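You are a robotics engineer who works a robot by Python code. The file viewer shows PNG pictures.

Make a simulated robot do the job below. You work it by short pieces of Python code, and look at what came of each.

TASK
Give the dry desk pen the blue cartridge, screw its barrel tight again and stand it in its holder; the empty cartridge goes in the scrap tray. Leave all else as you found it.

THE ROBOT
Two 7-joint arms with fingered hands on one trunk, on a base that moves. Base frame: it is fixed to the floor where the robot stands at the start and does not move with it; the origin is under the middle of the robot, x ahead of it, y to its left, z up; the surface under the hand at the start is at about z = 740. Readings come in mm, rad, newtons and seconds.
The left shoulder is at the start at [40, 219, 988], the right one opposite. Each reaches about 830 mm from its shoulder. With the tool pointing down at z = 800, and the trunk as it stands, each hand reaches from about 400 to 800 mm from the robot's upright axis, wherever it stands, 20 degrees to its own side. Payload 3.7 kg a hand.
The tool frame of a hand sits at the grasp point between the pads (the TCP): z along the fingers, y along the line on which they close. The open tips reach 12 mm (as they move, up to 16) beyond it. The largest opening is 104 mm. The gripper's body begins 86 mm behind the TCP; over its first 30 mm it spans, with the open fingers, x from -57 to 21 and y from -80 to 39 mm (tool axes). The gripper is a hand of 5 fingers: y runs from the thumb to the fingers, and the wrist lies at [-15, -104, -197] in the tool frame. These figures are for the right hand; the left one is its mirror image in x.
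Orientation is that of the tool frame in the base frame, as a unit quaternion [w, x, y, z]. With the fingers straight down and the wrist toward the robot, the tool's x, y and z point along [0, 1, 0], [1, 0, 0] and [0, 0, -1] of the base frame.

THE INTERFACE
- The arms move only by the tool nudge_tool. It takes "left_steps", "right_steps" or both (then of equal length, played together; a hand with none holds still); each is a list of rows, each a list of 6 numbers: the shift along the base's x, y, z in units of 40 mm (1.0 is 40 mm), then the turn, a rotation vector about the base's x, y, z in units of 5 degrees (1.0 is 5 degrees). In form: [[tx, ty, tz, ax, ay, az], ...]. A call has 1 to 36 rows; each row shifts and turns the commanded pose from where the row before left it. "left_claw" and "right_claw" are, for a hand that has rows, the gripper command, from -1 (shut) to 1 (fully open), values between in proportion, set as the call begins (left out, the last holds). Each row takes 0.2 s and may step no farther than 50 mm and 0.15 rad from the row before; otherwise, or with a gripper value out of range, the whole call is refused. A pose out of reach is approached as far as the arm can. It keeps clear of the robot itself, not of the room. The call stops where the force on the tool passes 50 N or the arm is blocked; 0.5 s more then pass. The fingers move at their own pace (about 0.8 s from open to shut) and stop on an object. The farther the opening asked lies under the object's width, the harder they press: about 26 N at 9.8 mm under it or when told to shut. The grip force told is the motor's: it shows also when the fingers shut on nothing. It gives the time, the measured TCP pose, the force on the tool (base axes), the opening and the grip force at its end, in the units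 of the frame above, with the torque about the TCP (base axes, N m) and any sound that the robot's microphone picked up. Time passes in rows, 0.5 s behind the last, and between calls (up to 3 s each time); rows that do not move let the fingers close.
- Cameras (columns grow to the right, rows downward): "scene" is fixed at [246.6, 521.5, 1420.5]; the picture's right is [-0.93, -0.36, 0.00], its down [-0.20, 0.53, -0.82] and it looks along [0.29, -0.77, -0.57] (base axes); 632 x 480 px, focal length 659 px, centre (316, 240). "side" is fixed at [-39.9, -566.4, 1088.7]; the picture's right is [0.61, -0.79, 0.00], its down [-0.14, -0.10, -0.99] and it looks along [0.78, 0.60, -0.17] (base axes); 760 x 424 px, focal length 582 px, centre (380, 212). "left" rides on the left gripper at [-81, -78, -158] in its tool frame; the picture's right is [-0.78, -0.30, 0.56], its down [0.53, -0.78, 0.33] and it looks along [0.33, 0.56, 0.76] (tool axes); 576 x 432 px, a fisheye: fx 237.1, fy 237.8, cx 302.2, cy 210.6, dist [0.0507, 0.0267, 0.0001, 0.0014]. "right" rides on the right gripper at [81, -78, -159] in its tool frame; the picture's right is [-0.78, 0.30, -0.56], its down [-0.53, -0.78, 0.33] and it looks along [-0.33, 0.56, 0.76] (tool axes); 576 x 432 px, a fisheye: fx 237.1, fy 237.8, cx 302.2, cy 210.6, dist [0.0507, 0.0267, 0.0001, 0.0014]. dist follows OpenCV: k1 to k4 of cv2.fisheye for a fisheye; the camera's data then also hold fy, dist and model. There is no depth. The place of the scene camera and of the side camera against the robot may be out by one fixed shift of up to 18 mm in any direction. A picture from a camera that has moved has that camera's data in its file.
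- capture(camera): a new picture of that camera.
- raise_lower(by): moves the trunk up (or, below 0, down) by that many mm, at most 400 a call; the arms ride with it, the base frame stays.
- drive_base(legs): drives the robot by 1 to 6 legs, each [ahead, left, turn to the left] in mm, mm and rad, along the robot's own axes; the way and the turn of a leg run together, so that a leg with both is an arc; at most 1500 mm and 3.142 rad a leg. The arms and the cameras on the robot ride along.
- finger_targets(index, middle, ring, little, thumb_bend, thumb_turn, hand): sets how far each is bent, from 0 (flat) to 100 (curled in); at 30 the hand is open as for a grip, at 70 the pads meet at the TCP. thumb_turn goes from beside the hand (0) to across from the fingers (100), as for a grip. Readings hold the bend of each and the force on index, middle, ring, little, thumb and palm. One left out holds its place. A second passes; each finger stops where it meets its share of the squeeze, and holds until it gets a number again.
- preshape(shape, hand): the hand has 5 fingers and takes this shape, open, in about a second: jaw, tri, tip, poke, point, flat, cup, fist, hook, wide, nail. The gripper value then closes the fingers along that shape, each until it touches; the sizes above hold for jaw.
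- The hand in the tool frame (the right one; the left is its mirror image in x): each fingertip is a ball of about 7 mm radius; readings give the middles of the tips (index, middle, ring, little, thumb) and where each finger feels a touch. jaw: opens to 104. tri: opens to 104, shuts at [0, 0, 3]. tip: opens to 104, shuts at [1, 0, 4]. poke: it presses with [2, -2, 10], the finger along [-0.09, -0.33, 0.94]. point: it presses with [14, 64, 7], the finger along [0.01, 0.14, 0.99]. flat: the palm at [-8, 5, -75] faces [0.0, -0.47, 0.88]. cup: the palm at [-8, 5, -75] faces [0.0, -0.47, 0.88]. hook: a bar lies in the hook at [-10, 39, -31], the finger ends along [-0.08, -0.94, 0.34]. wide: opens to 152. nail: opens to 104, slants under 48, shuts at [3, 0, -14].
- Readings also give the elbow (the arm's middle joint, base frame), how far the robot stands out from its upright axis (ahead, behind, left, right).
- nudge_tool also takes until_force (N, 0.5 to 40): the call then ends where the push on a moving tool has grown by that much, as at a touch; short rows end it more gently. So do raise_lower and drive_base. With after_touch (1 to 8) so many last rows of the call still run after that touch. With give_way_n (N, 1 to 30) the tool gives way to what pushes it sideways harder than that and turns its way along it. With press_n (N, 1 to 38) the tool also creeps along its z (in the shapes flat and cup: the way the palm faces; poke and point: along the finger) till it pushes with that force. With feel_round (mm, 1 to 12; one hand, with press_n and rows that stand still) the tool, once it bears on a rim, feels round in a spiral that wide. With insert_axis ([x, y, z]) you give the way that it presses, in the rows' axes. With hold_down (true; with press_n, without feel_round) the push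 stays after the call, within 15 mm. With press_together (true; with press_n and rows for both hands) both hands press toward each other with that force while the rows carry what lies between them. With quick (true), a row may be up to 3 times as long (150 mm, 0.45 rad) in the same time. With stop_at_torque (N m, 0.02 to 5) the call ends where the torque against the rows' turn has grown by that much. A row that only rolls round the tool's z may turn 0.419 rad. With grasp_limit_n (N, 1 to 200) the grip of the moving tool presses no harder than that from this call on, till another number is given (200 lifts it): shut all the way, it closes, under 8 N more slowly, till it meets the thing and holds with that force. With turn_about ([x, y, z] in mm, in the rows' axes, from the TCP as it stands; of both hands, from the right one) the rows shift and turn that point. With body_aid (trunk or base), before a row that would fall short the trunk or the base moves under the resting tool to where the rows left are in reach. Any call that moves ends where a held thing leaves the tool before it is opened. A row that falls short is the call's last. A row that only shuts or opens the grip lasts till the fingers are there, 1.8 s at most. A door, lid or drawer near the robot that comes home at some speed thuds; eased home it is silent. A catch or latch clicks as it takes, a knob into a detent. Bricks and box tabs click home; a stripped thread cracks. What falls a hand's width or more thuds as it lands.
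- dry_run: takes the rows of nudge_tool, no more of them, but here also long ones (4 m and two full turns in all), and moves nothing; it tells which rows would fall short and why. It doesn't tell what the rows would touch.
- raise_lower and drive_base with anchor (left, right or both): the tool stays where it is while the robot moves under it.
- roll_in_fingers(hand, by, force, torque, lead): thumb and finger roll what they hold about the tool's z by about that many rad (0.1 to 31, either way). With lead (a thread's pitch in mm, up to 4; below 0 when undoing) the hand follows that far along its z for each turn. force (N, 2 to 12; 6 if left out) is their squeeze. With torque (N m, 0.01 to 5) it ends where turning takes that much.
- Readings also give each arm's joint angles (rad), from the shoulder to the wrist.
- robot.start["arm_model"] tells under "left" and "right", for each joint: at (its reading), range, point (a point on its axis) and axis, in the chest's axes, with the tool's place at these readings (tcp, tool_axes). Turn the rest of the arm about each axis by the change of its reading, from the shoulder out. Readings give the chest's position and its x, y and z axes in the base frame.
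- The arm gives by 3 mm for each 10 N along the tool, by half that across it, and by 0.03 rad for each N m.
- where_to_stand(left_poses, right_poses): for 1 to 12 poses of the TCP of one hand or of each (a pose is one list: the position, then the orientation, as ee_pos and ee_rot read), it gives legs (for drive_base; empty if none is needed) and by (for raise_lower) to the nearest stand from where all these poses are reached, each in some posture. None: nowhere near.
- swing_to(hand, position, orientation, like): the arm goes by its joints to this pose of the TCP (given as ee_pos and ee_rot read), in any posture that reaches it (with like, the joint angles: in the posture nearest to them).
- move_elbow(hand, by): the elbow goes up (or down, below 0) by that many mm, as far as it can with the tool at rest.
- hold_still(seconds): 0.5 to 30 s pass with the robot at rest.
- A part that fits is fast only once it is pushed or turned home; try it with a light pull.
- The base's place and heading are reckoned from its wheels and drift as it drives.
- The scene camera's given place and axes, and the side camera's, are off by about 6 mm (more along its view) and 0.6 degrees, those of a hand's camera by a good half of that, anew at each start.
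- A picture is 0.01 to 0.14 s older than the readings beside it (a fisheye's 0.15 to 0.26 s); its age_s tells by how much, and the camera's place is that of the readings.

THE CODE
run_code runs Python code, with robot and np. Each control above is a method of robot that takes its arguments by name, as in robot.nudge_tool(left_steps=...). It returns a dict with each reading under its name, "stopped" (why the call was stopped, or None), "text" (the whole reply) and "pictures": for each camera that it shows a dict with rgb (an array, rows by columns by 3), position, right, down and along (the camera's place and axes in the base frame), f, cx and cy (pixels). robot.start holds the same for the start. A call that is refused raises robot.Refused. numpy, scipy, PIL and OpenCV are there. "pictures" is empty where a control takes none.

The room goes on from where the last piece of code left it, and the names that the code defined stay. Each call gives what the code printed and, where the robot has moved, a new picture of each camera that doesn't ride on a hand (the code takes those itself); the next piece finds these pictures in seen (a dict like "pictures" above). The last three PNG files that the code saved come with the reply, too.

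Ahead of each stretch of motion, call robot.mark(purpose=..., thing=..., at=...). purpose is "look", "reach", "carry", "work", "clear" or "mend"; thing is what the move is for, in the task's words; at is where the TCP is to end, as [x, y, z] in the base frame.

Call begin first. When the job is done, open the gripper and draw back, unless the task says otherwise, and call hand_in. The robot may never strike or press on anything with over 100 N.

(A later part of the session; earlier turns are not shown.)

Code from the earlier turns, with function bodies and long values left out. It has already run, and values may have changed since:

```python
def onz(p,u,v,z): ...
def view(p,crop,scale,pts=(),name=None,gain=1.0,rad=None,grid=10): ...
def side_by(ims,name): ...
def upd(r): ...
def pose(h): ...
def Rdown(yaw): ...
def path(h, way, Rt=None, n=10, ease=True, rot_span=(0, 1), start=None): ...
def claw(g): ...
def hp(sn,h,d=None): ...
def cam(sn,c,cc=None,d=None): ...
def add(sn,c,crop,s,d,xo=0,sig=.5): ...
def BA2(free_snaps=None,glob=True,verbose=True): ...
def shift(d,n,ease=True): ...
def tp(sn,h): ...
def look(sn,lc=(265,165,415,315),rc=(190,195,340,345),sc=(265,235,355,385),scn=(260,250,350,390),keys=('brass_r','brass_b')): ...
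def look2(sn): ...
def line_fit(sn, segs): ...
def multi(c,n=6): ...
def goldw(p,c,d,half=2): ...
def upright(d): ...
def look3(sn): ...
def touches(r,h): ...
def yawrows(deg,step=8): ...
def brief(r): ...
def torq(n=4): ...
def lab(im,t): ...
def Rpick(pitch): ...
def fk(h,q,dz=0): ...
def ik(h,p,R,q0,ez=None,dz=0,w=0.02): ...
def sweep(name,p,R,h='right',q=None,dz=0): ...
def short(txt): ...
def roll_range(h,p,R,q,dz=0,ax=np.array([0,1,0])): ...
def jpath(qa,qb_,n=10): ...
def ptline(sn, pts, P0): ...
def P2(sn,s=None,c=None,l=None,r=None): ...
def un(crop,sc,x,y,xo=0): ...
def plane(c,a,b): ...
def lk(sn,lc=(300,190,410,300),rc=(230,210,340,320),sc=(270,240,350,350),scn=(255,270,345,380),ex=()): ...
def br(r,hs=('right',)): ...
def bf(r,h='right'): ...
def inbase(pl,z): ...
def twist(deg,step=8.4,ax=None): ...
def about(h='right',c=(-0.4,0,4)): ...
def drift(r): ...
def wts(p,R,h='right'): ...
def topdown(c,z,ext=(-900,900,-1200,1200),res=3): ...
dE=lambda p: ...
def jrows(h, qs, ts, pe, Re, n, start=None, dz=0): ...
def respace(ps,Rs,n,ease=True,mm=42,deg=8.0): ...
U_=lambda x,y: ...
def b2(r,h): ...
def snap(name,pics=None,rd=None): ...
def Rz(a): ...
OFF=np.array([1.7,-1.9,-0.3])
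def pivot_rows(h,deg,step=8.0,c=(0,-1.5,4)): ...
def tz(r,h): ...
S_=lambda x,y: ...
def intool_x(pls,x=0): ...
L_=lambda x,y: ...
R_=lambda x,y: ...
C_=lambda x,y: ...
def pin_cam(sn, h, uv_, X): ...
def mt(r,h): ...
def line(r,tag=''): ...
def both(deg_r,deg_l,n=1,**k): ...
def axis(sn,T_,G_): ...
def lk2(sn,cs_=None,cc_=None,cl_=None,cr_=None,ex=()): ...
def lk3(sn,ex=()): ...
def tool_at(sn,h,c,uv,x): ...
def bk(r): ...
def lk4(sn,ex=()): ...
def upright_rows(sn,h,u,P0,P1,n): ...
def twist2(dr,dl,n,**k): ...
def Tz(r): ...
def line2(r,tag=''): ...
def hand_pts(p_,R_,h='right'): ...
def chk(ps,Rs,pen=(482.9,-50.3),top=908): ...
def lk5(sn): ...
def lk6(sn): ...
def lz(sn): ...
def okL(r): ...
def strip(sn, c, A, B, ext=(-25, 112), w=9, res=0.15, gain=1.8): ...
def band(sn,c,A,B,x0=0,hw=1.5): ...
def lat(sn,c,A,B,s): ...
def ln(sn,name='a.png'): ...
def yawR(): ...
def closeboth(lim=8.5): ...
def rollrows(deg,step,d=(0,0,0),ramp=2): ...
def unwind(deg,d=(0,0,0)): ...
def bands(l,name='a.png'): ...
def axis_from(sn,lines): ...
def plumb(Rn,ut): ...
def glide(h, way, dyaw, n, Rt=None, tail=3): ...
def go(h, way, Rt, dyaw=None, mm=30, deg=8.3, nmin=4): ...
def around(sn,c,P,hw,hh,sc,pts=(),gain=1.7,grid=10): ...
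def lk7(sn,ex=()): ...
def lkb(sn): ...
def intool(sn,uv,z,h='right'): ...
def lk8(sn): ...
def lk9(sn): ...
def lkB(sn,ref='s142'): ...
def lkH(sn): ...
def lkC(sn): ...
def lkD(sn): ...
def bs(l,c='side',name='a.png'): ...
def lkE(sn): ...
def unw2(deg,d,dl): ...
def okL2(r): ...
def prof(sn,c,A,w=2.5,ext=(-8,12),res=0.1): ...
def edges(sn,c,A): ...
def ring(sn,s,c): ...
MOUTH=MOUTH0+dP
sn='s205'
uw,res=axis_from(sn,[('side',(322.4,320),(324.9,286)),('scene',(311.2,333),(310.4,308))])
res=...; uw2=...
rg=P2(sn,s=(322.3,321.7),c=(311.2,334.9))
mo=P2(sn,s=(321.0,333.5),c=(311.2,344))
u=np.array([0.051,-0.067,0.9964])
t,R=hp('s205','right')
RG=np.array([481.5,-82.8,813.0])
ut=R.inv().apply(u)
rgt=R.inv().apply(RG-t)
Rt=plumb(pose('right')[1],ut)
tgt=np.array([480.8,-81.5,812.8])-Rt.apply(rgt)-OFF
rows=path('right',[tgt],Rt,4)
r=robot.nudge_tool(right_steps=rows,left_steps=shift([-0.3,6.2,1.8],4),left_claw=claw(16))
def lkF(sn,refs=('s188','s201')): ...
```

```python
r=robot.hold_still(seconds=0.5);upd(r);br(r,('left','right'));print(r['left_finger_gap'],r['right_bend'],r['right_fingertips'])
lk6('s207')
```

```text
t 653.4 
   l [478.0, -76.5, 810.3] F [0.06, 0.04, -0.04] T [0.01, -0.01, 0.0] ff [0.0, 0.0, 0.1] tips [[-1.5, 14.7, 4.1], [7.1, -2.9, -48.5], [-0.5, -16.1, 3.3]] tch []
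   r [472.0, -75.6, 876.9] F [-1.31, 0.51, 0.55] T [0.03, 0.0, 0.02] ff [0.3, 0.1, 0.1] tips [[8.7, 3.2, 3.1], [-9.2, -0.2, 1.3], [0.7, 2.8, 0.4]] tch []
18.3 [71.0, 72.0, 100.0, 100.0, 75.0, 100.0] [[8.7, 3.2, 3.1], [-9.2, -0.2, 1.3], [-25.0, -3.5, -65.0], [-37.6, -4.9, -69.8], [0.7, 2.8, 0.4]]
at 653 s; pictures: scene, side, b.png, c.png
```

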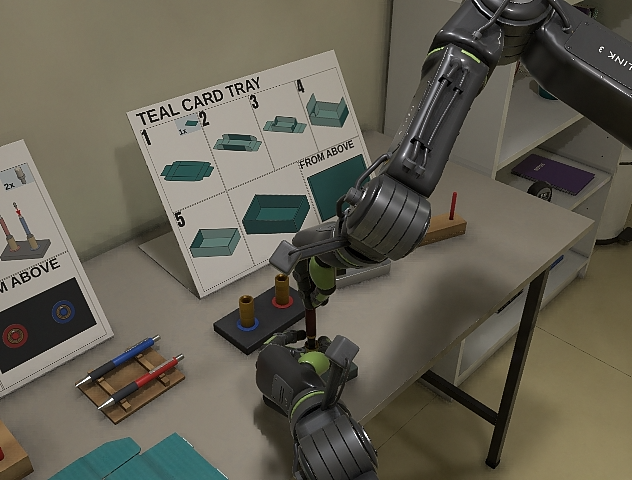

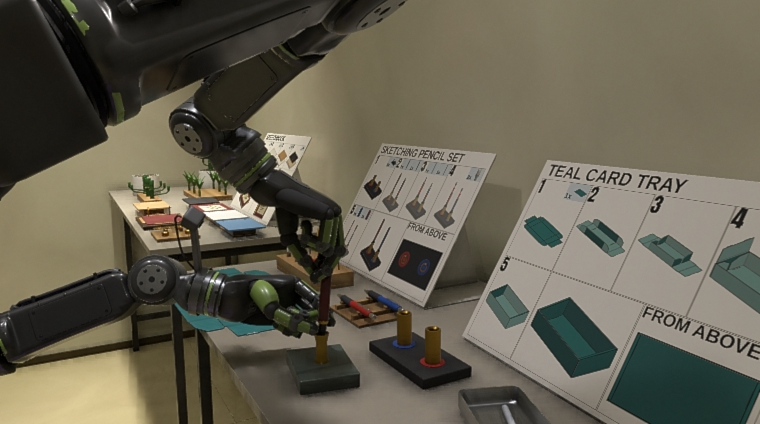

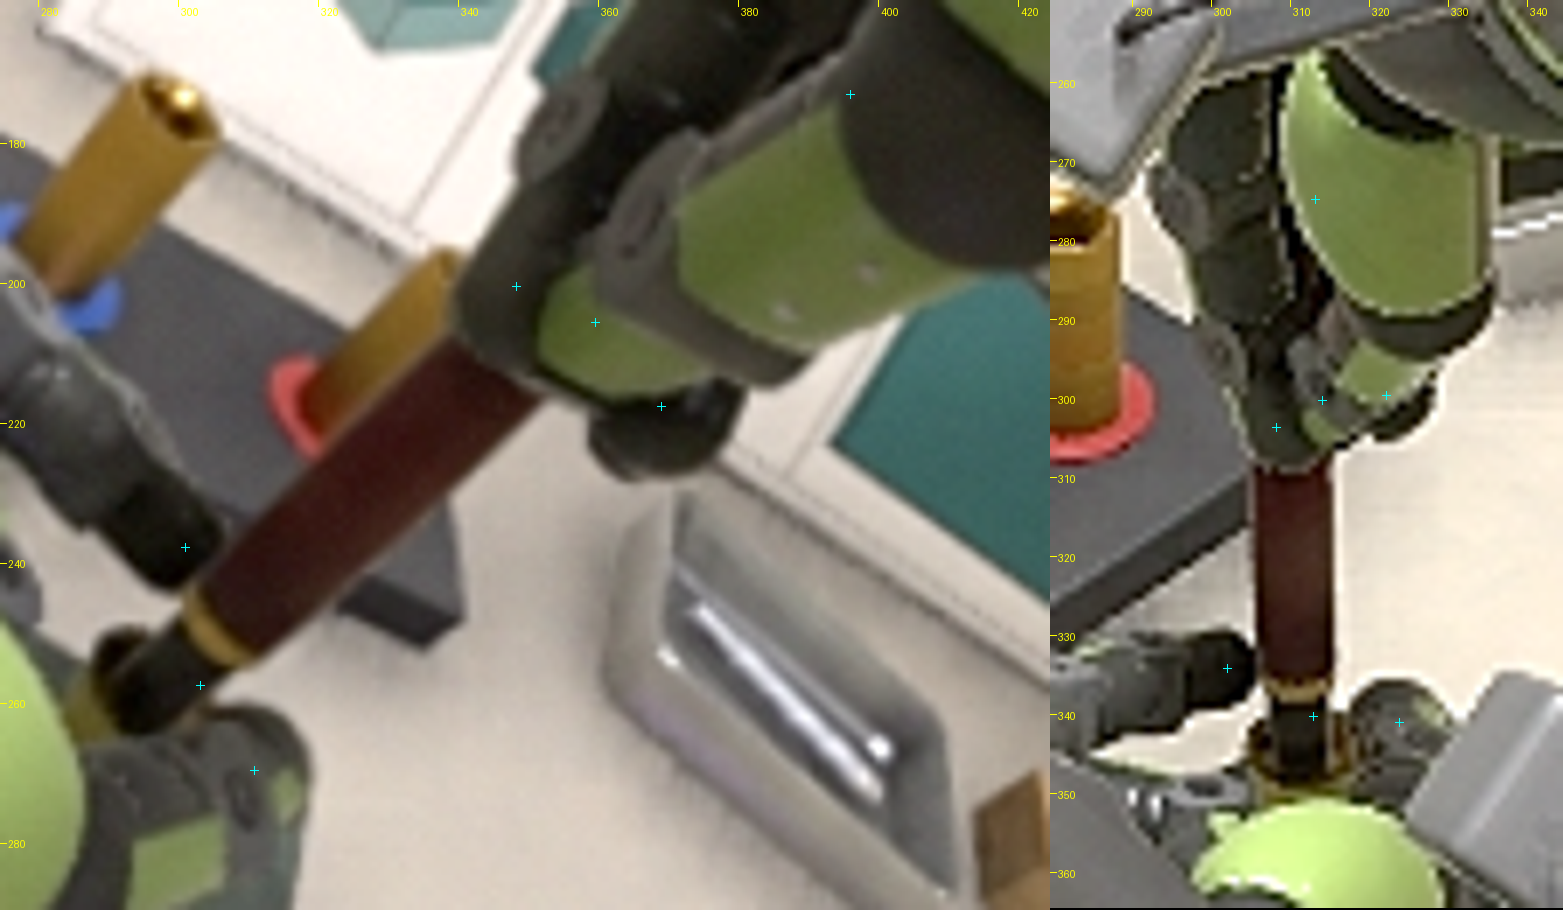

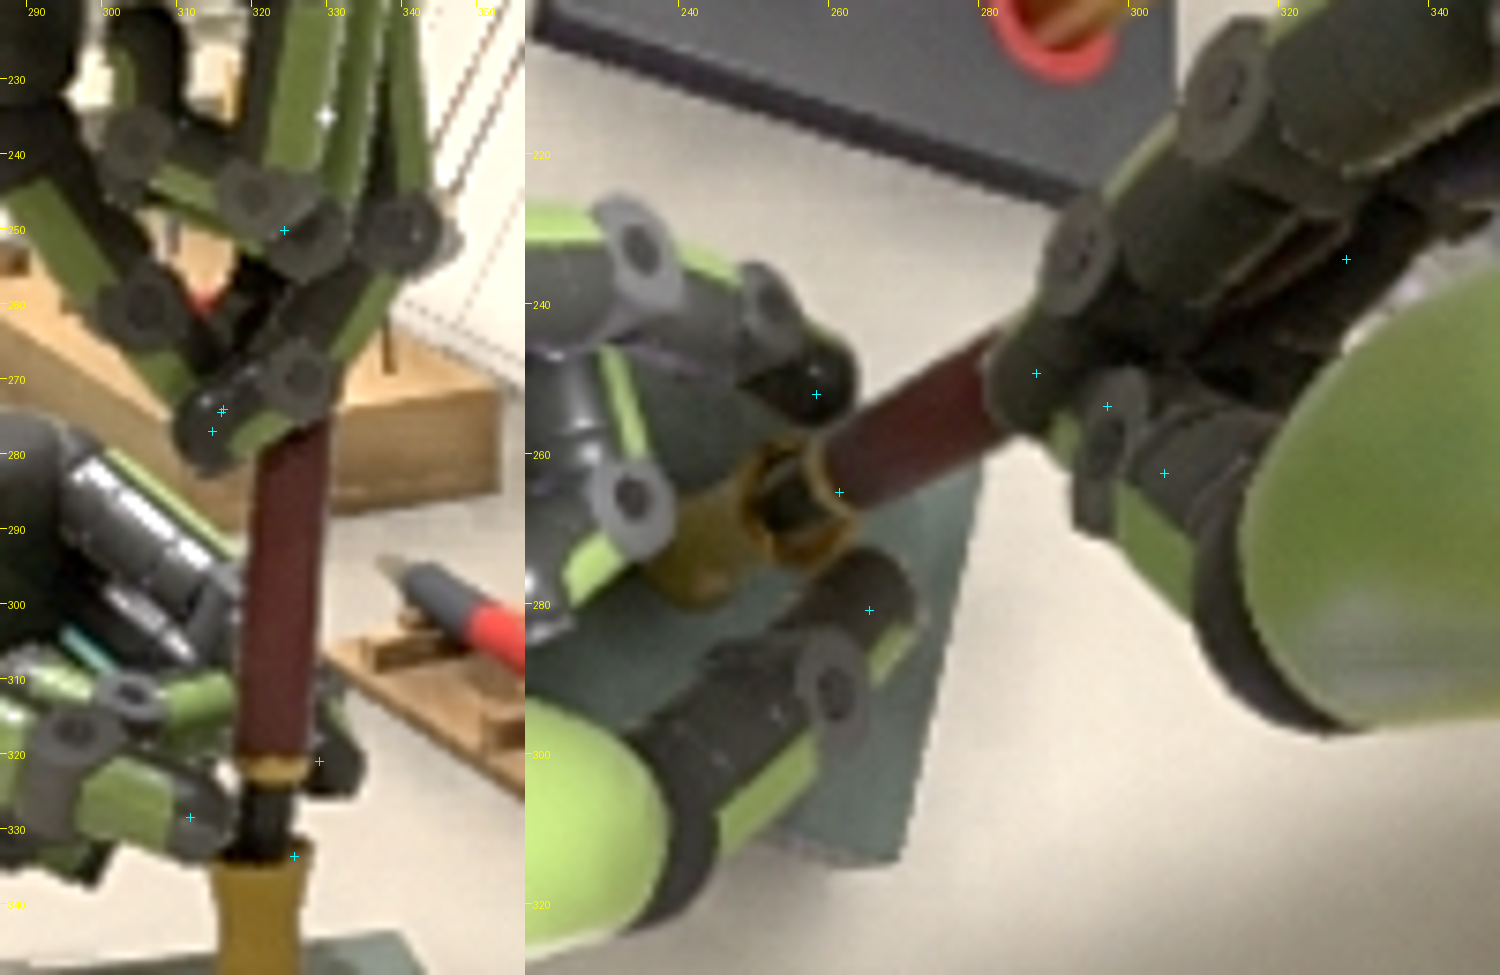

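```python
p,Rr=pose('right');d=Rr.apply([0,-1,0]);d[2]=0;d/=np.linalg.norm(d)
robot.mark(purpose='clear',thing='pen',at=list(map(float,p+d*12+[0,0,55])))
rows=path('right',[p+d*10+[0,0,5],p+d*12+[0,0,55]],None,6)
r=robot.nudge_tool(right_steps=rows,until_force=5);upd(r);br(r,('left','right'))
lk6('s208')
```

```text
t 656.3 
   l [477.8, -76.5, 810.2] F [0.0, -1.4, 0.0] T [0.03, 0.02, 0.0] ff [0.0, 0.0, 0.1] tips [[-1.4, 14.2, 2.8], [7.1, -2.9, -48.5], [-0.5, -16.1, 3.3]] tch []
   r [461.4, -68.1, 932.8] F [0.0, 0.9, -0.2] T [0.04, -0.04, 0.02] ff [0.0, 0.0, 0.0] tips [[7.4, 1.2, 2.8], [-9.4, -2.1, 1.5], [-0.1, 2.5, -0.7]] tch []
at 656 s; pictures: scene, side, b.png, c.png
```

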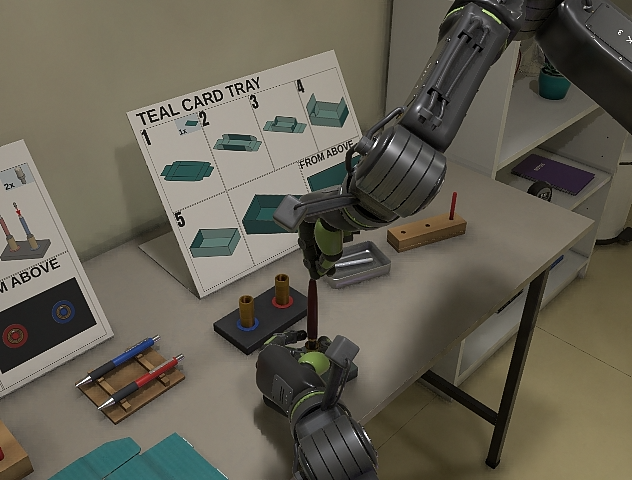

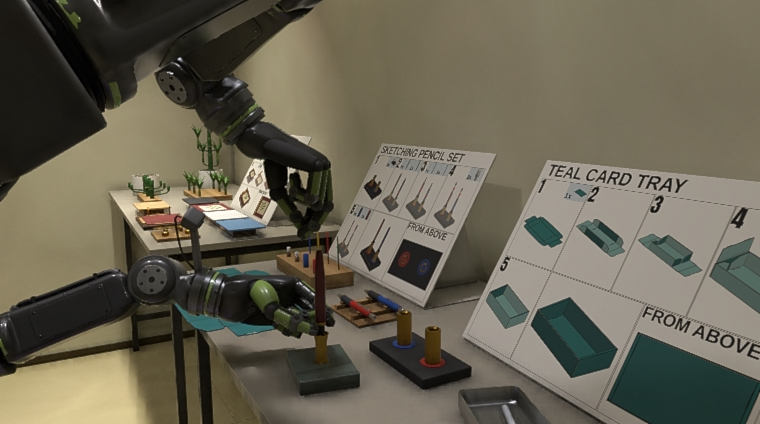

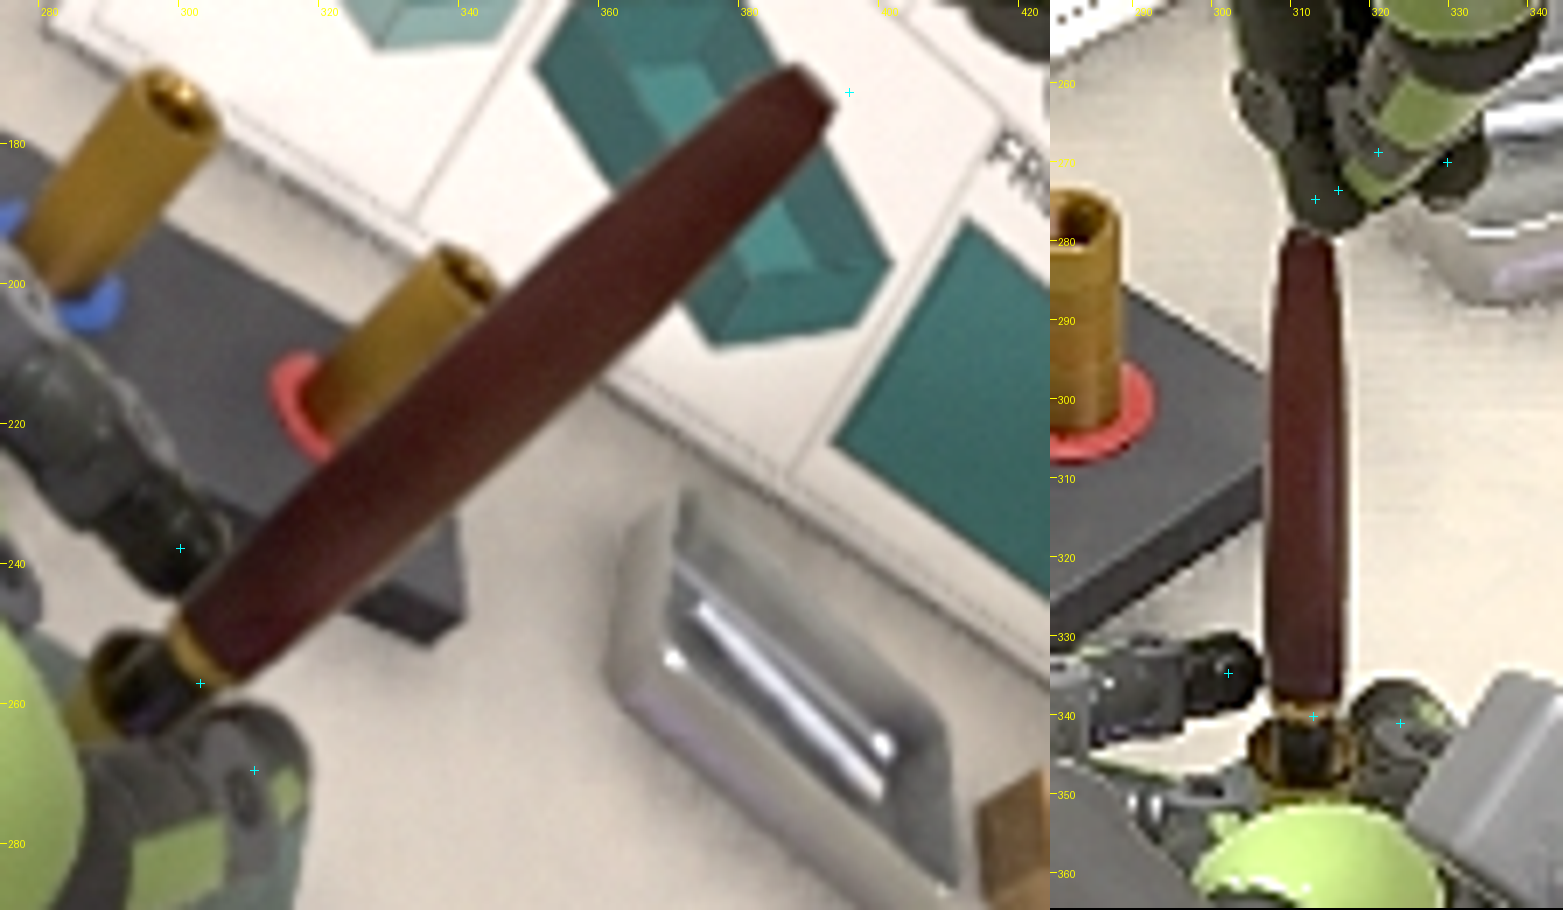

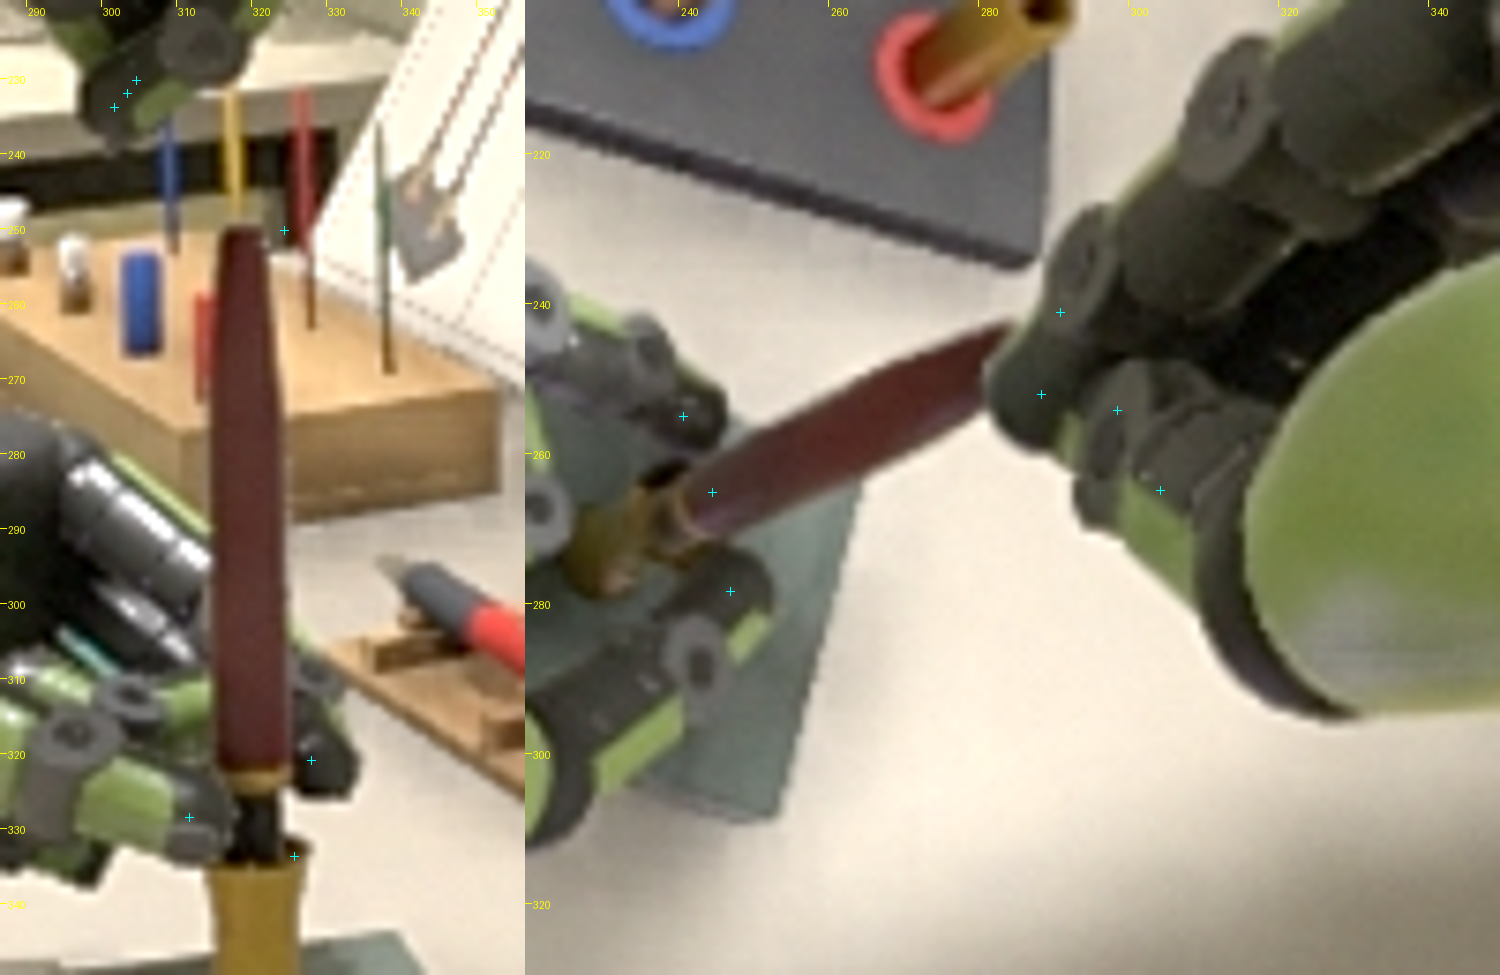

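```python
side_by([view(cam(k,c),b,22,[],gain=1.8,grid=5) for k in('s199','s208') for c,b in(('side',(311,314,333,342)),('scene',(302,326,324,354)))],'a.png')
a=P2('s199',s=(325.7,324.5),c=(312.8,335.2));b=P2('s208',s=(320.3,323.5),c=(311.8,339.3));print(a,b,b[0]-a[0]);print(P2('s208',s=(318.8,250.3),c=(312.3,279.3)))
print(pose('left')[0],pose('right')[0],yawR())
```

```text
(array([481.6, -87.5, 809.7]), [1.1, 1.1]) (array([480. , -79.7, 809.7]), [1.0, 1.0]) [-1.6  7.8  0. ]
(array([479.5, -80.9, 906.7]), [0.0, 0.0])
[477.8 -76.5 810.2] [461.4 -68.1 932.8] -40.21371990395918
at 656 s; pictures: a.png
```

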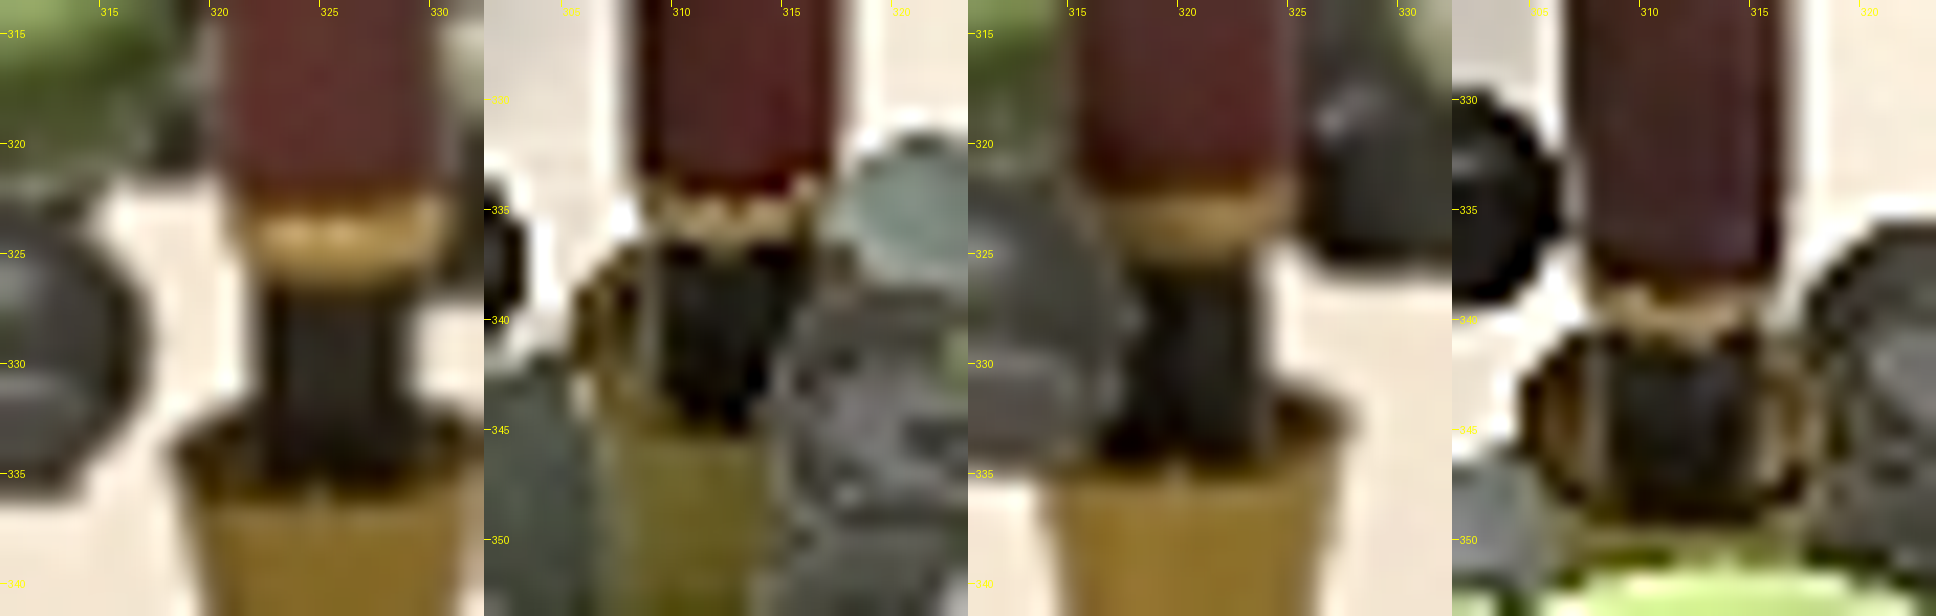

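```python
MOUTH=MOUTH+np.array([-1.6,7.8,0])
tg=np.array([477.4,-79.2,877.3])
robot.mark(purpose='reach',thing='barrel',at=list(map(float,tg)))
r1=go('right',[[tg[0],tg[1],928]],Rdown(44),dyaw=84,deg=8.4)
rows=r1+shift([0,0,-50.7],5);n=len(rows);print(n,robot.dry_run(right_steps=rows)['text'][:40])
Ll=shift([-0.6,1.9,-1.5],1)+[[0]*6]*(n-1)
r=robot.nudge_tool(right_steps=rows,left_steps=Ll,right_claw=claw(27));upd(r);br(r,('left','right'));print(yawR())
lk6('s209')
side_by([view(cam(k,c),b,10,[],gain=1.8,grid=5) for k,c,b in(('s201a','side',(305,312,342,342)),('s209','side',(300,311,337,341)),('s188','left',(285,228,325,275)),('s201a','left',(285,228,325,275)),('s209','left',(285,228,325,275)))],'a.png')
```

```text
19 every row is in reach
right fingertips a
t 660.4 
   l [478.4, -74.6, 807.8] F [0.2, -0.2, -0.9] T [0.0, 0.0, 0.04] ff [0.0, 0.0, 0.1] tips [[-1.4, 14.2, 2.8], [7.1, -2.9, -48.5], [-0.5, -16.1, 3.3]] tch []
   r [476.4, -80.8, 875.1] F [-0.2, 0.6, 0.7] T [0.0, -0.01, -0.04] ff [0.0, 0.0, 0.0] tips [[9.5, 19.9, 3.9], [-9.6, 20.0, 4.4], [-0.7, -21.4, 3.1]] tch []
43.5878043557745
at 660 s; pictures: scene, side, b.png, c.png, a.png
```

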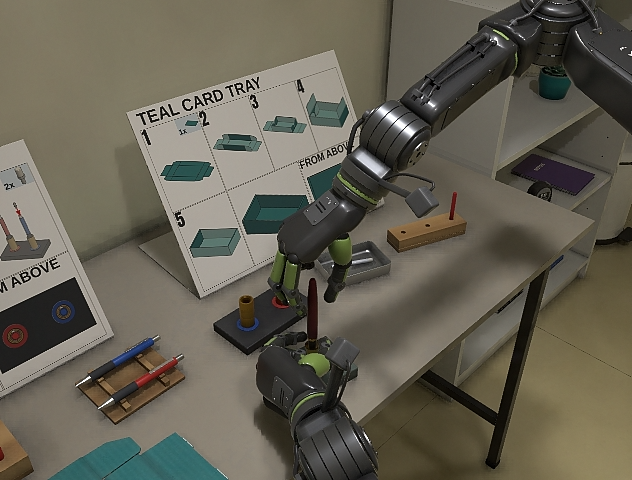

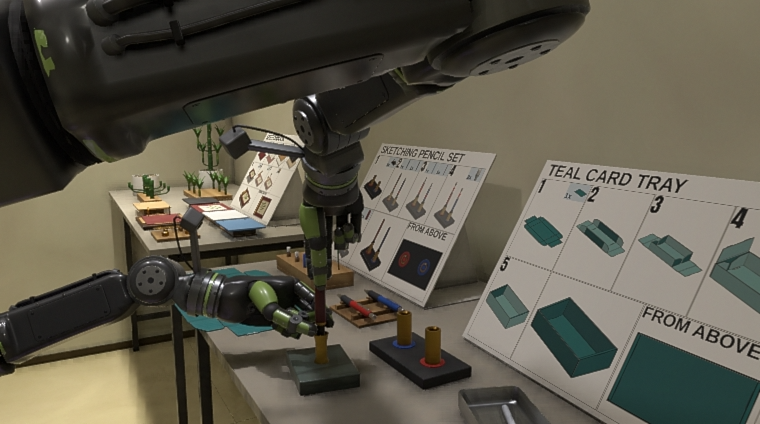

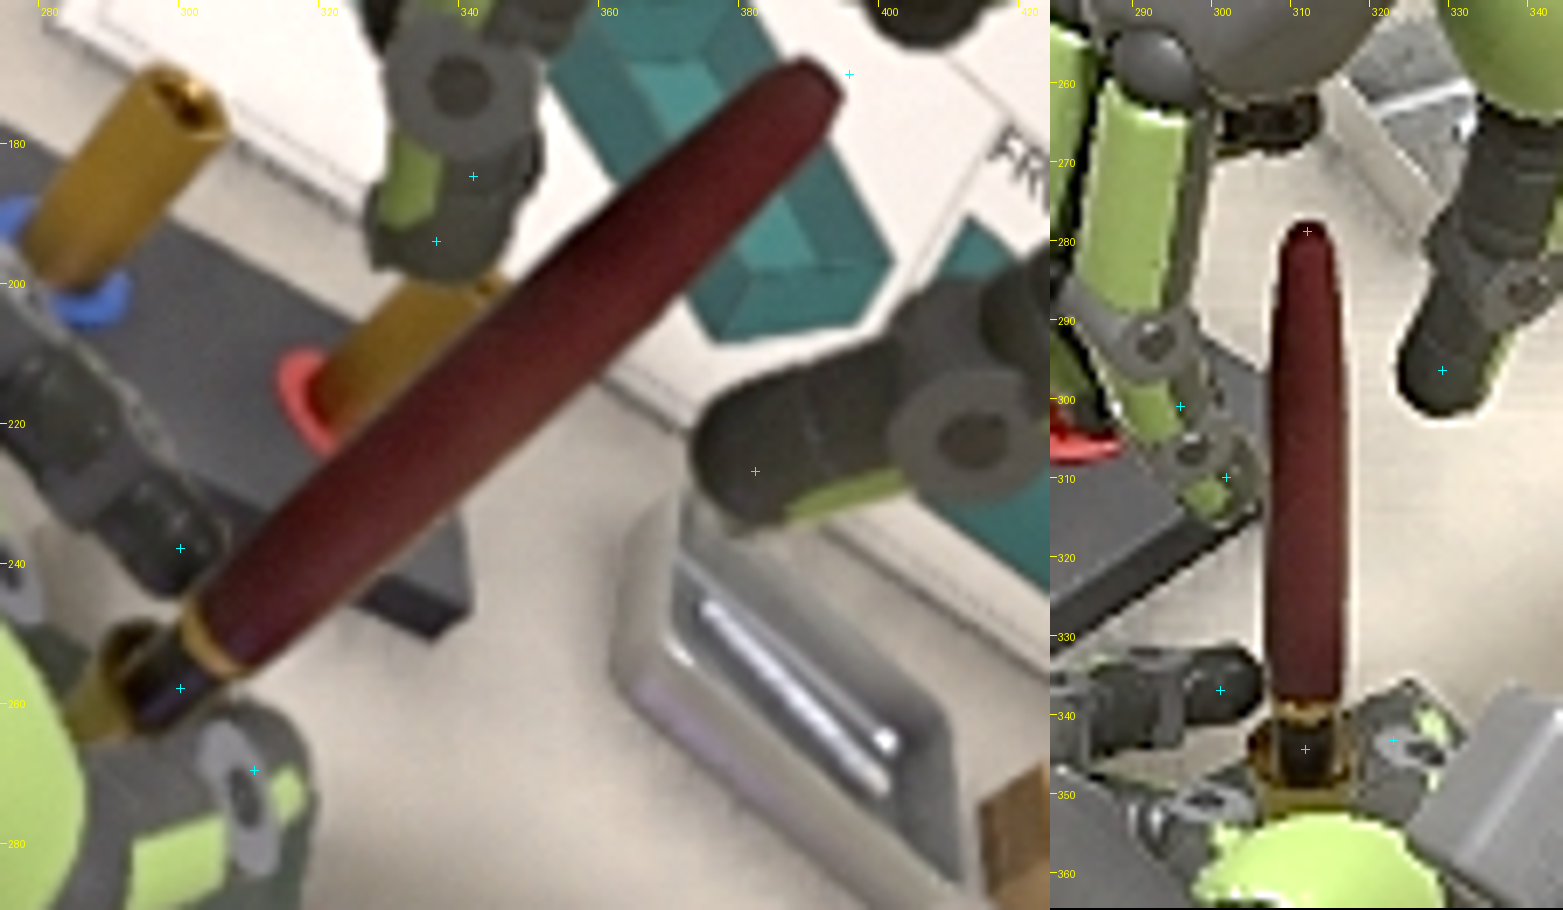

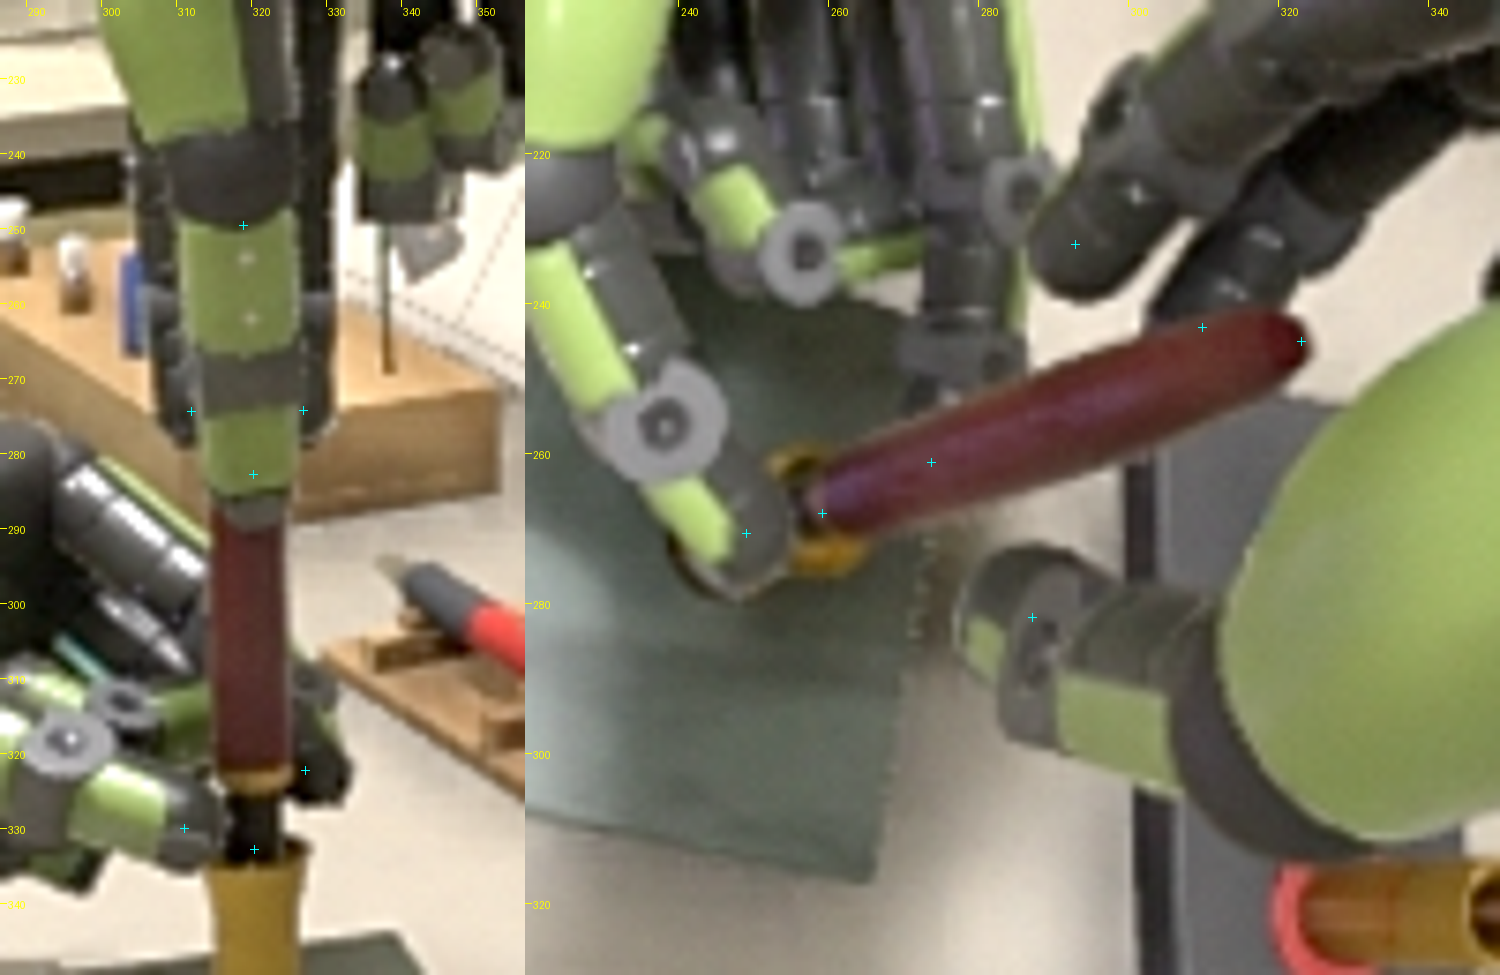

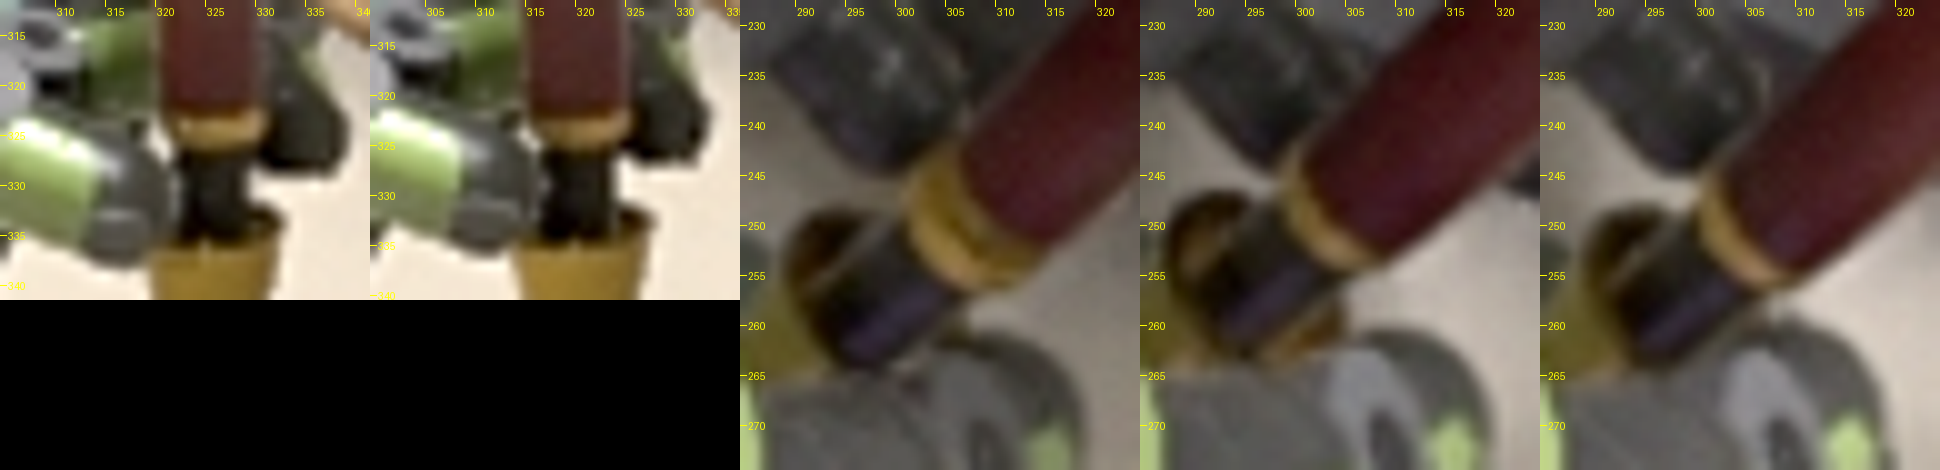

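```python
print(intool('s209',(320.3,245),-31.5),intool('s209',(261.5,265.5),62))
r=robot.nudge_tool(right_steps=shift([1.9,2.0,1.0],1));upd(r)
r=closeboth(10)
lk6('s210')
```

```text
[  1.6    2.12 -31.5 ] [ 3.66  0.88 62.  ]
t 662.7 
   l [478.6, -74.7, 807.7] F [0.25, -0.34, -0.02] T [0.04, 0.0, -0.01] ff [4.8, 0.0, 3.4] tips [[-1.1, 10.1, 3.9], [7.7, -3.3, -55.2], [0.1, -10.3, 2.9]] tch [[-1.7, 6.0, 2.9], [-0.9, -4.6, 2.8]]
   r [476.8, -78.3, 877.3] F [-0.06, 0.05, 0.53] T [-0.01, 0.03, 0.01] ff [4.0, 3.4, 7.7] tips [[8.2, 7.6, 4.1], [-9.4, 9.7, 3.9], [0.8, -9.9, 3.5]] tch [[5.0, 5.1, 3.9], [-5.0, 5.8, 4.4], [-0.4, -4.9, 3.2]]
at 663 s; pictures: scene, side, b.png, c.png
```

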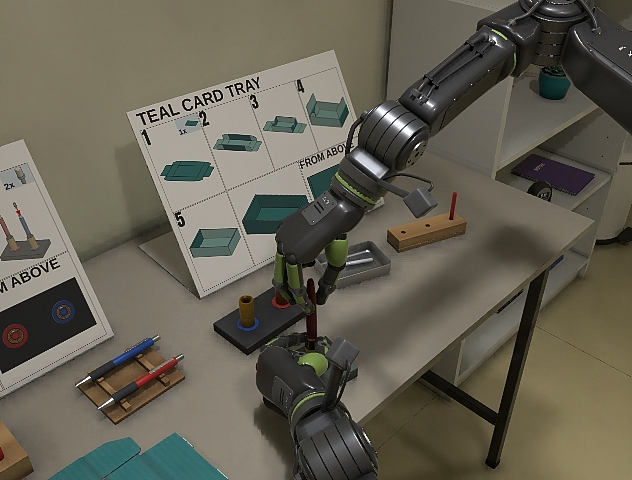

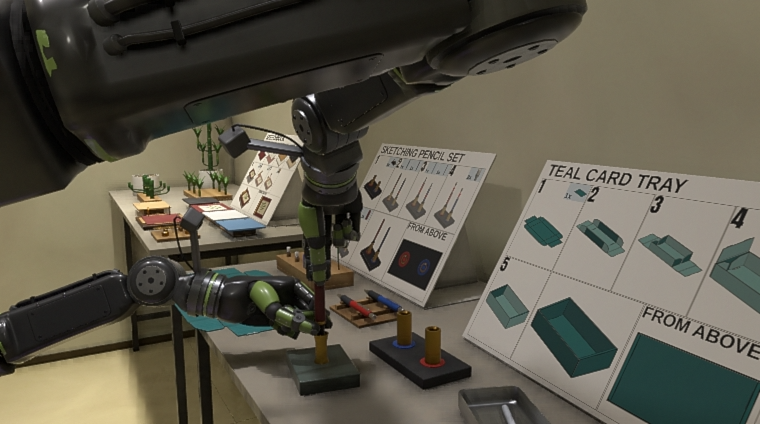

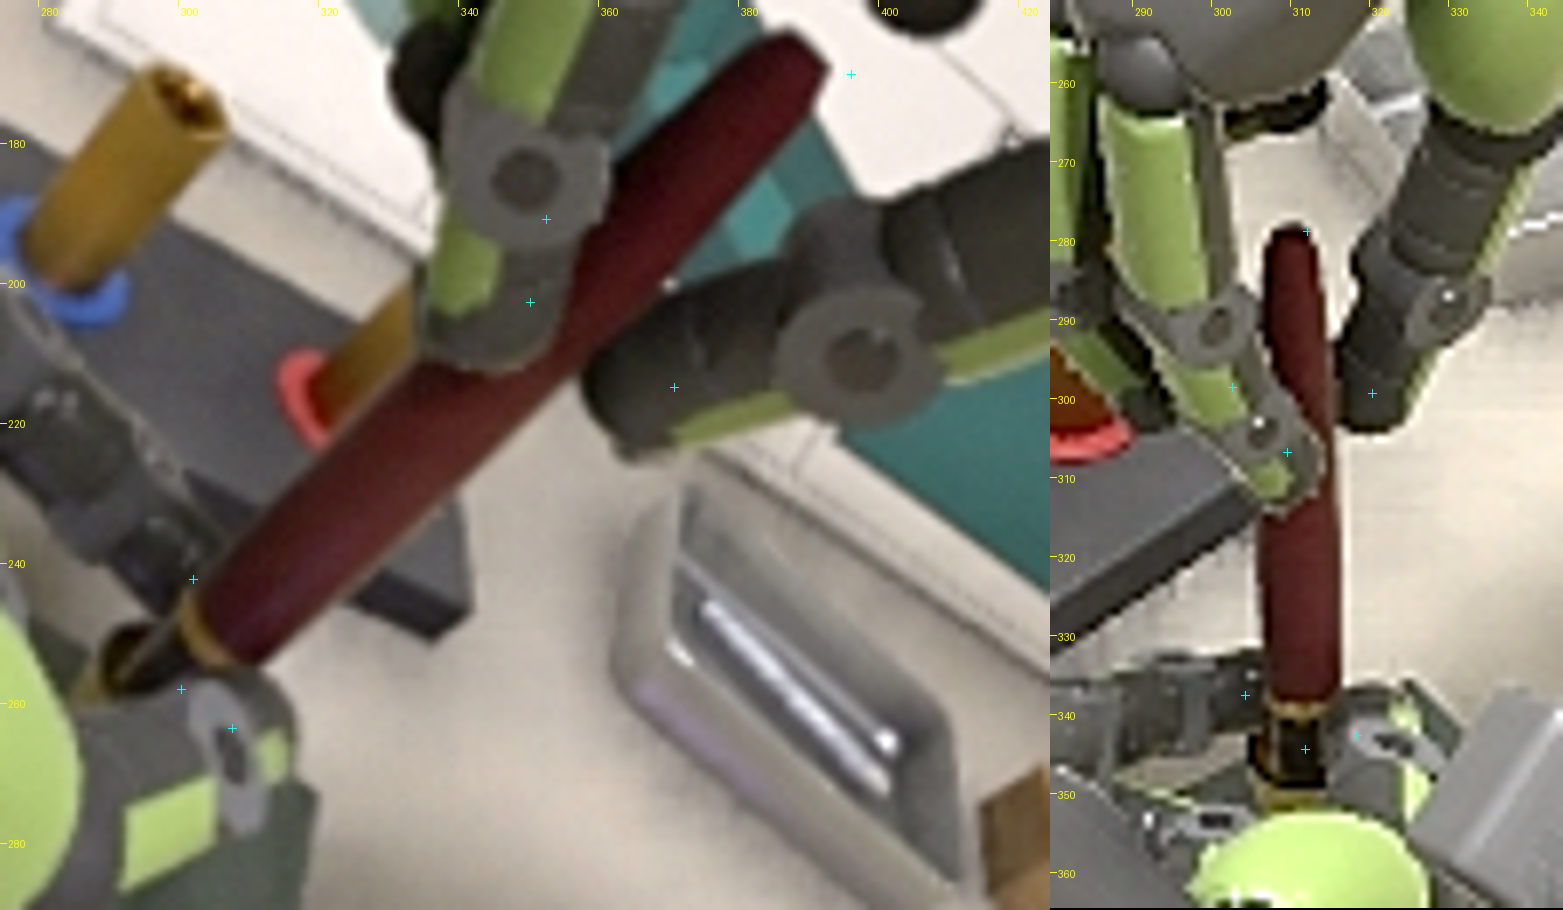

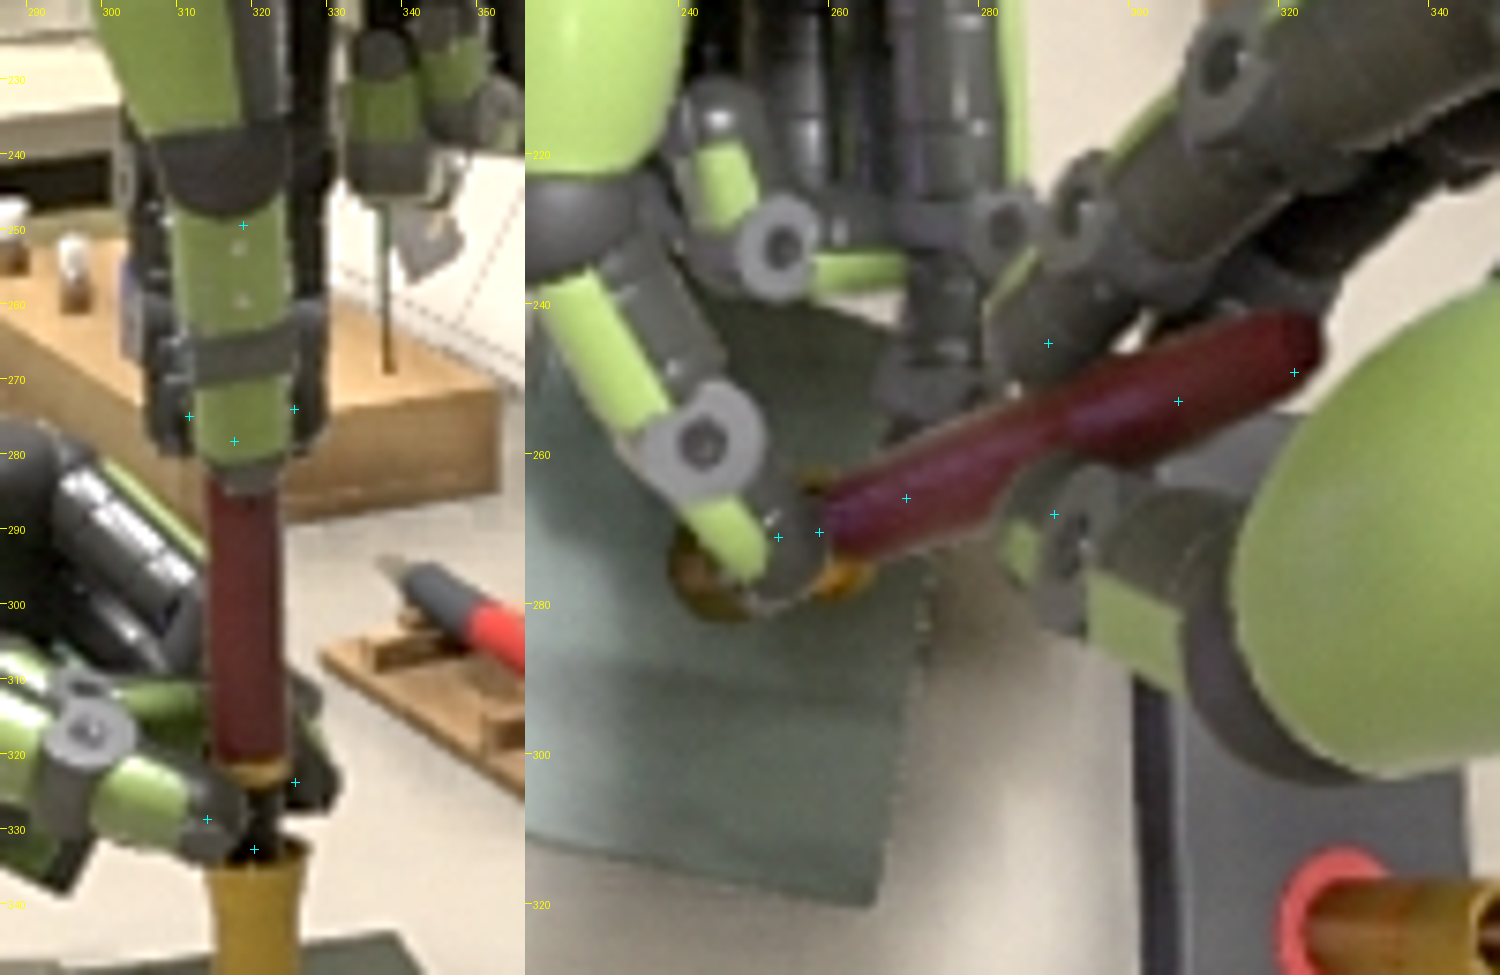

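```python
robot.mark(purpose='work',thing='barrel',at=[476,-79,877.3])
r=robot.nudge_tool(right_steps=shift([-1.2,-0.7,0],1),right_claw=-1,grasp_limit_n=12);upd(r)
r=robot.nudge_tool(left_steps=[[0]*6],left_claw=-1,grasp_limit_n=24);upd(r);br(r,('left','right'))
t_=touches(r,'left');zz=(t_[0][2]+t_[4][2])/2
if 1.7<zz<4.5 and np.linalg.norm(r['left_contact_force'][:2])<2.5:
    r=robot.nudge_tool(right_steps=pivot_rows('right',-48,6.0,(0,1.3,4)),stop_at_torque=0.10);upd(r);br(r,('left','right'));print(yawR())
    r=robot.hold_still(seconds=0.5);upd(r);br(r,('left','right'))
r=robot.nudge_tool(left_steps=[[0]*6],left_claw=-1,grasp_limit_n=9);upd(r);br(r,('left','right'))
lk6('s211')
```

```text
t 664.8 
   l [478.5, -74.9, 807.9] F [1.11, -0.82, 1.1] T [-0.03, 0.0, 0.02] ff [10.7, 0.0, 9.2] tips [[-1.1, 10.1, 3.9], [7.4, -2.1, -56.9], [-1.4, -10.0, 2.1]] tch [[-0.3, 5.3, 2.6], [-0.9, -5.7, 3.0]]
   r [478.1, -77.6, 878.3] F [-0.5, 0.35, -0.44] T [0.02, -0.04, -0.03] ff [6.7, 5.6, 10.4] tips [[8.2, 7.6, 4.1], [-9.4, 9.7, 3.9], [0.8, -9.9, 3.5]] tch [[4.8, 5.3, 4.1], [-5.8, 5.9, 4.5], [-1.4, -5.0, 2.9]]
t 665.5 
   l [478.5, -74.5, 808.0] F [1.28, -0.62, 0.98] T [0.02, 0.0, 0.01] ff [6.1, 0.0, 4.6] tips [[-1.1, 10.1, 3.9], [8.4, -1.6, -58.9], [-1.0, -10.9, 3.0]] tch [[-0.4, 6.2, 2.9], [-1.9, -5.3, 3.0]]
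   r [478.0, -77.5, 878.3] F [-0.25, 0.21, -0.75] T [0.01, 0.0, 0.0] ff [6.6, 5.6, 10.3] tips [[8.2, 7.6, 4.1], [-9.4, 9.7, 3.9], [0.8, -9.9, 3.5]] tch [[4.9, 5.9, 4.1], [-6.8, 5.4, 3.8], [-1.0, -4.9, 3.2]]
at 665 s; pictures: scene, side, b.png, c.png
```

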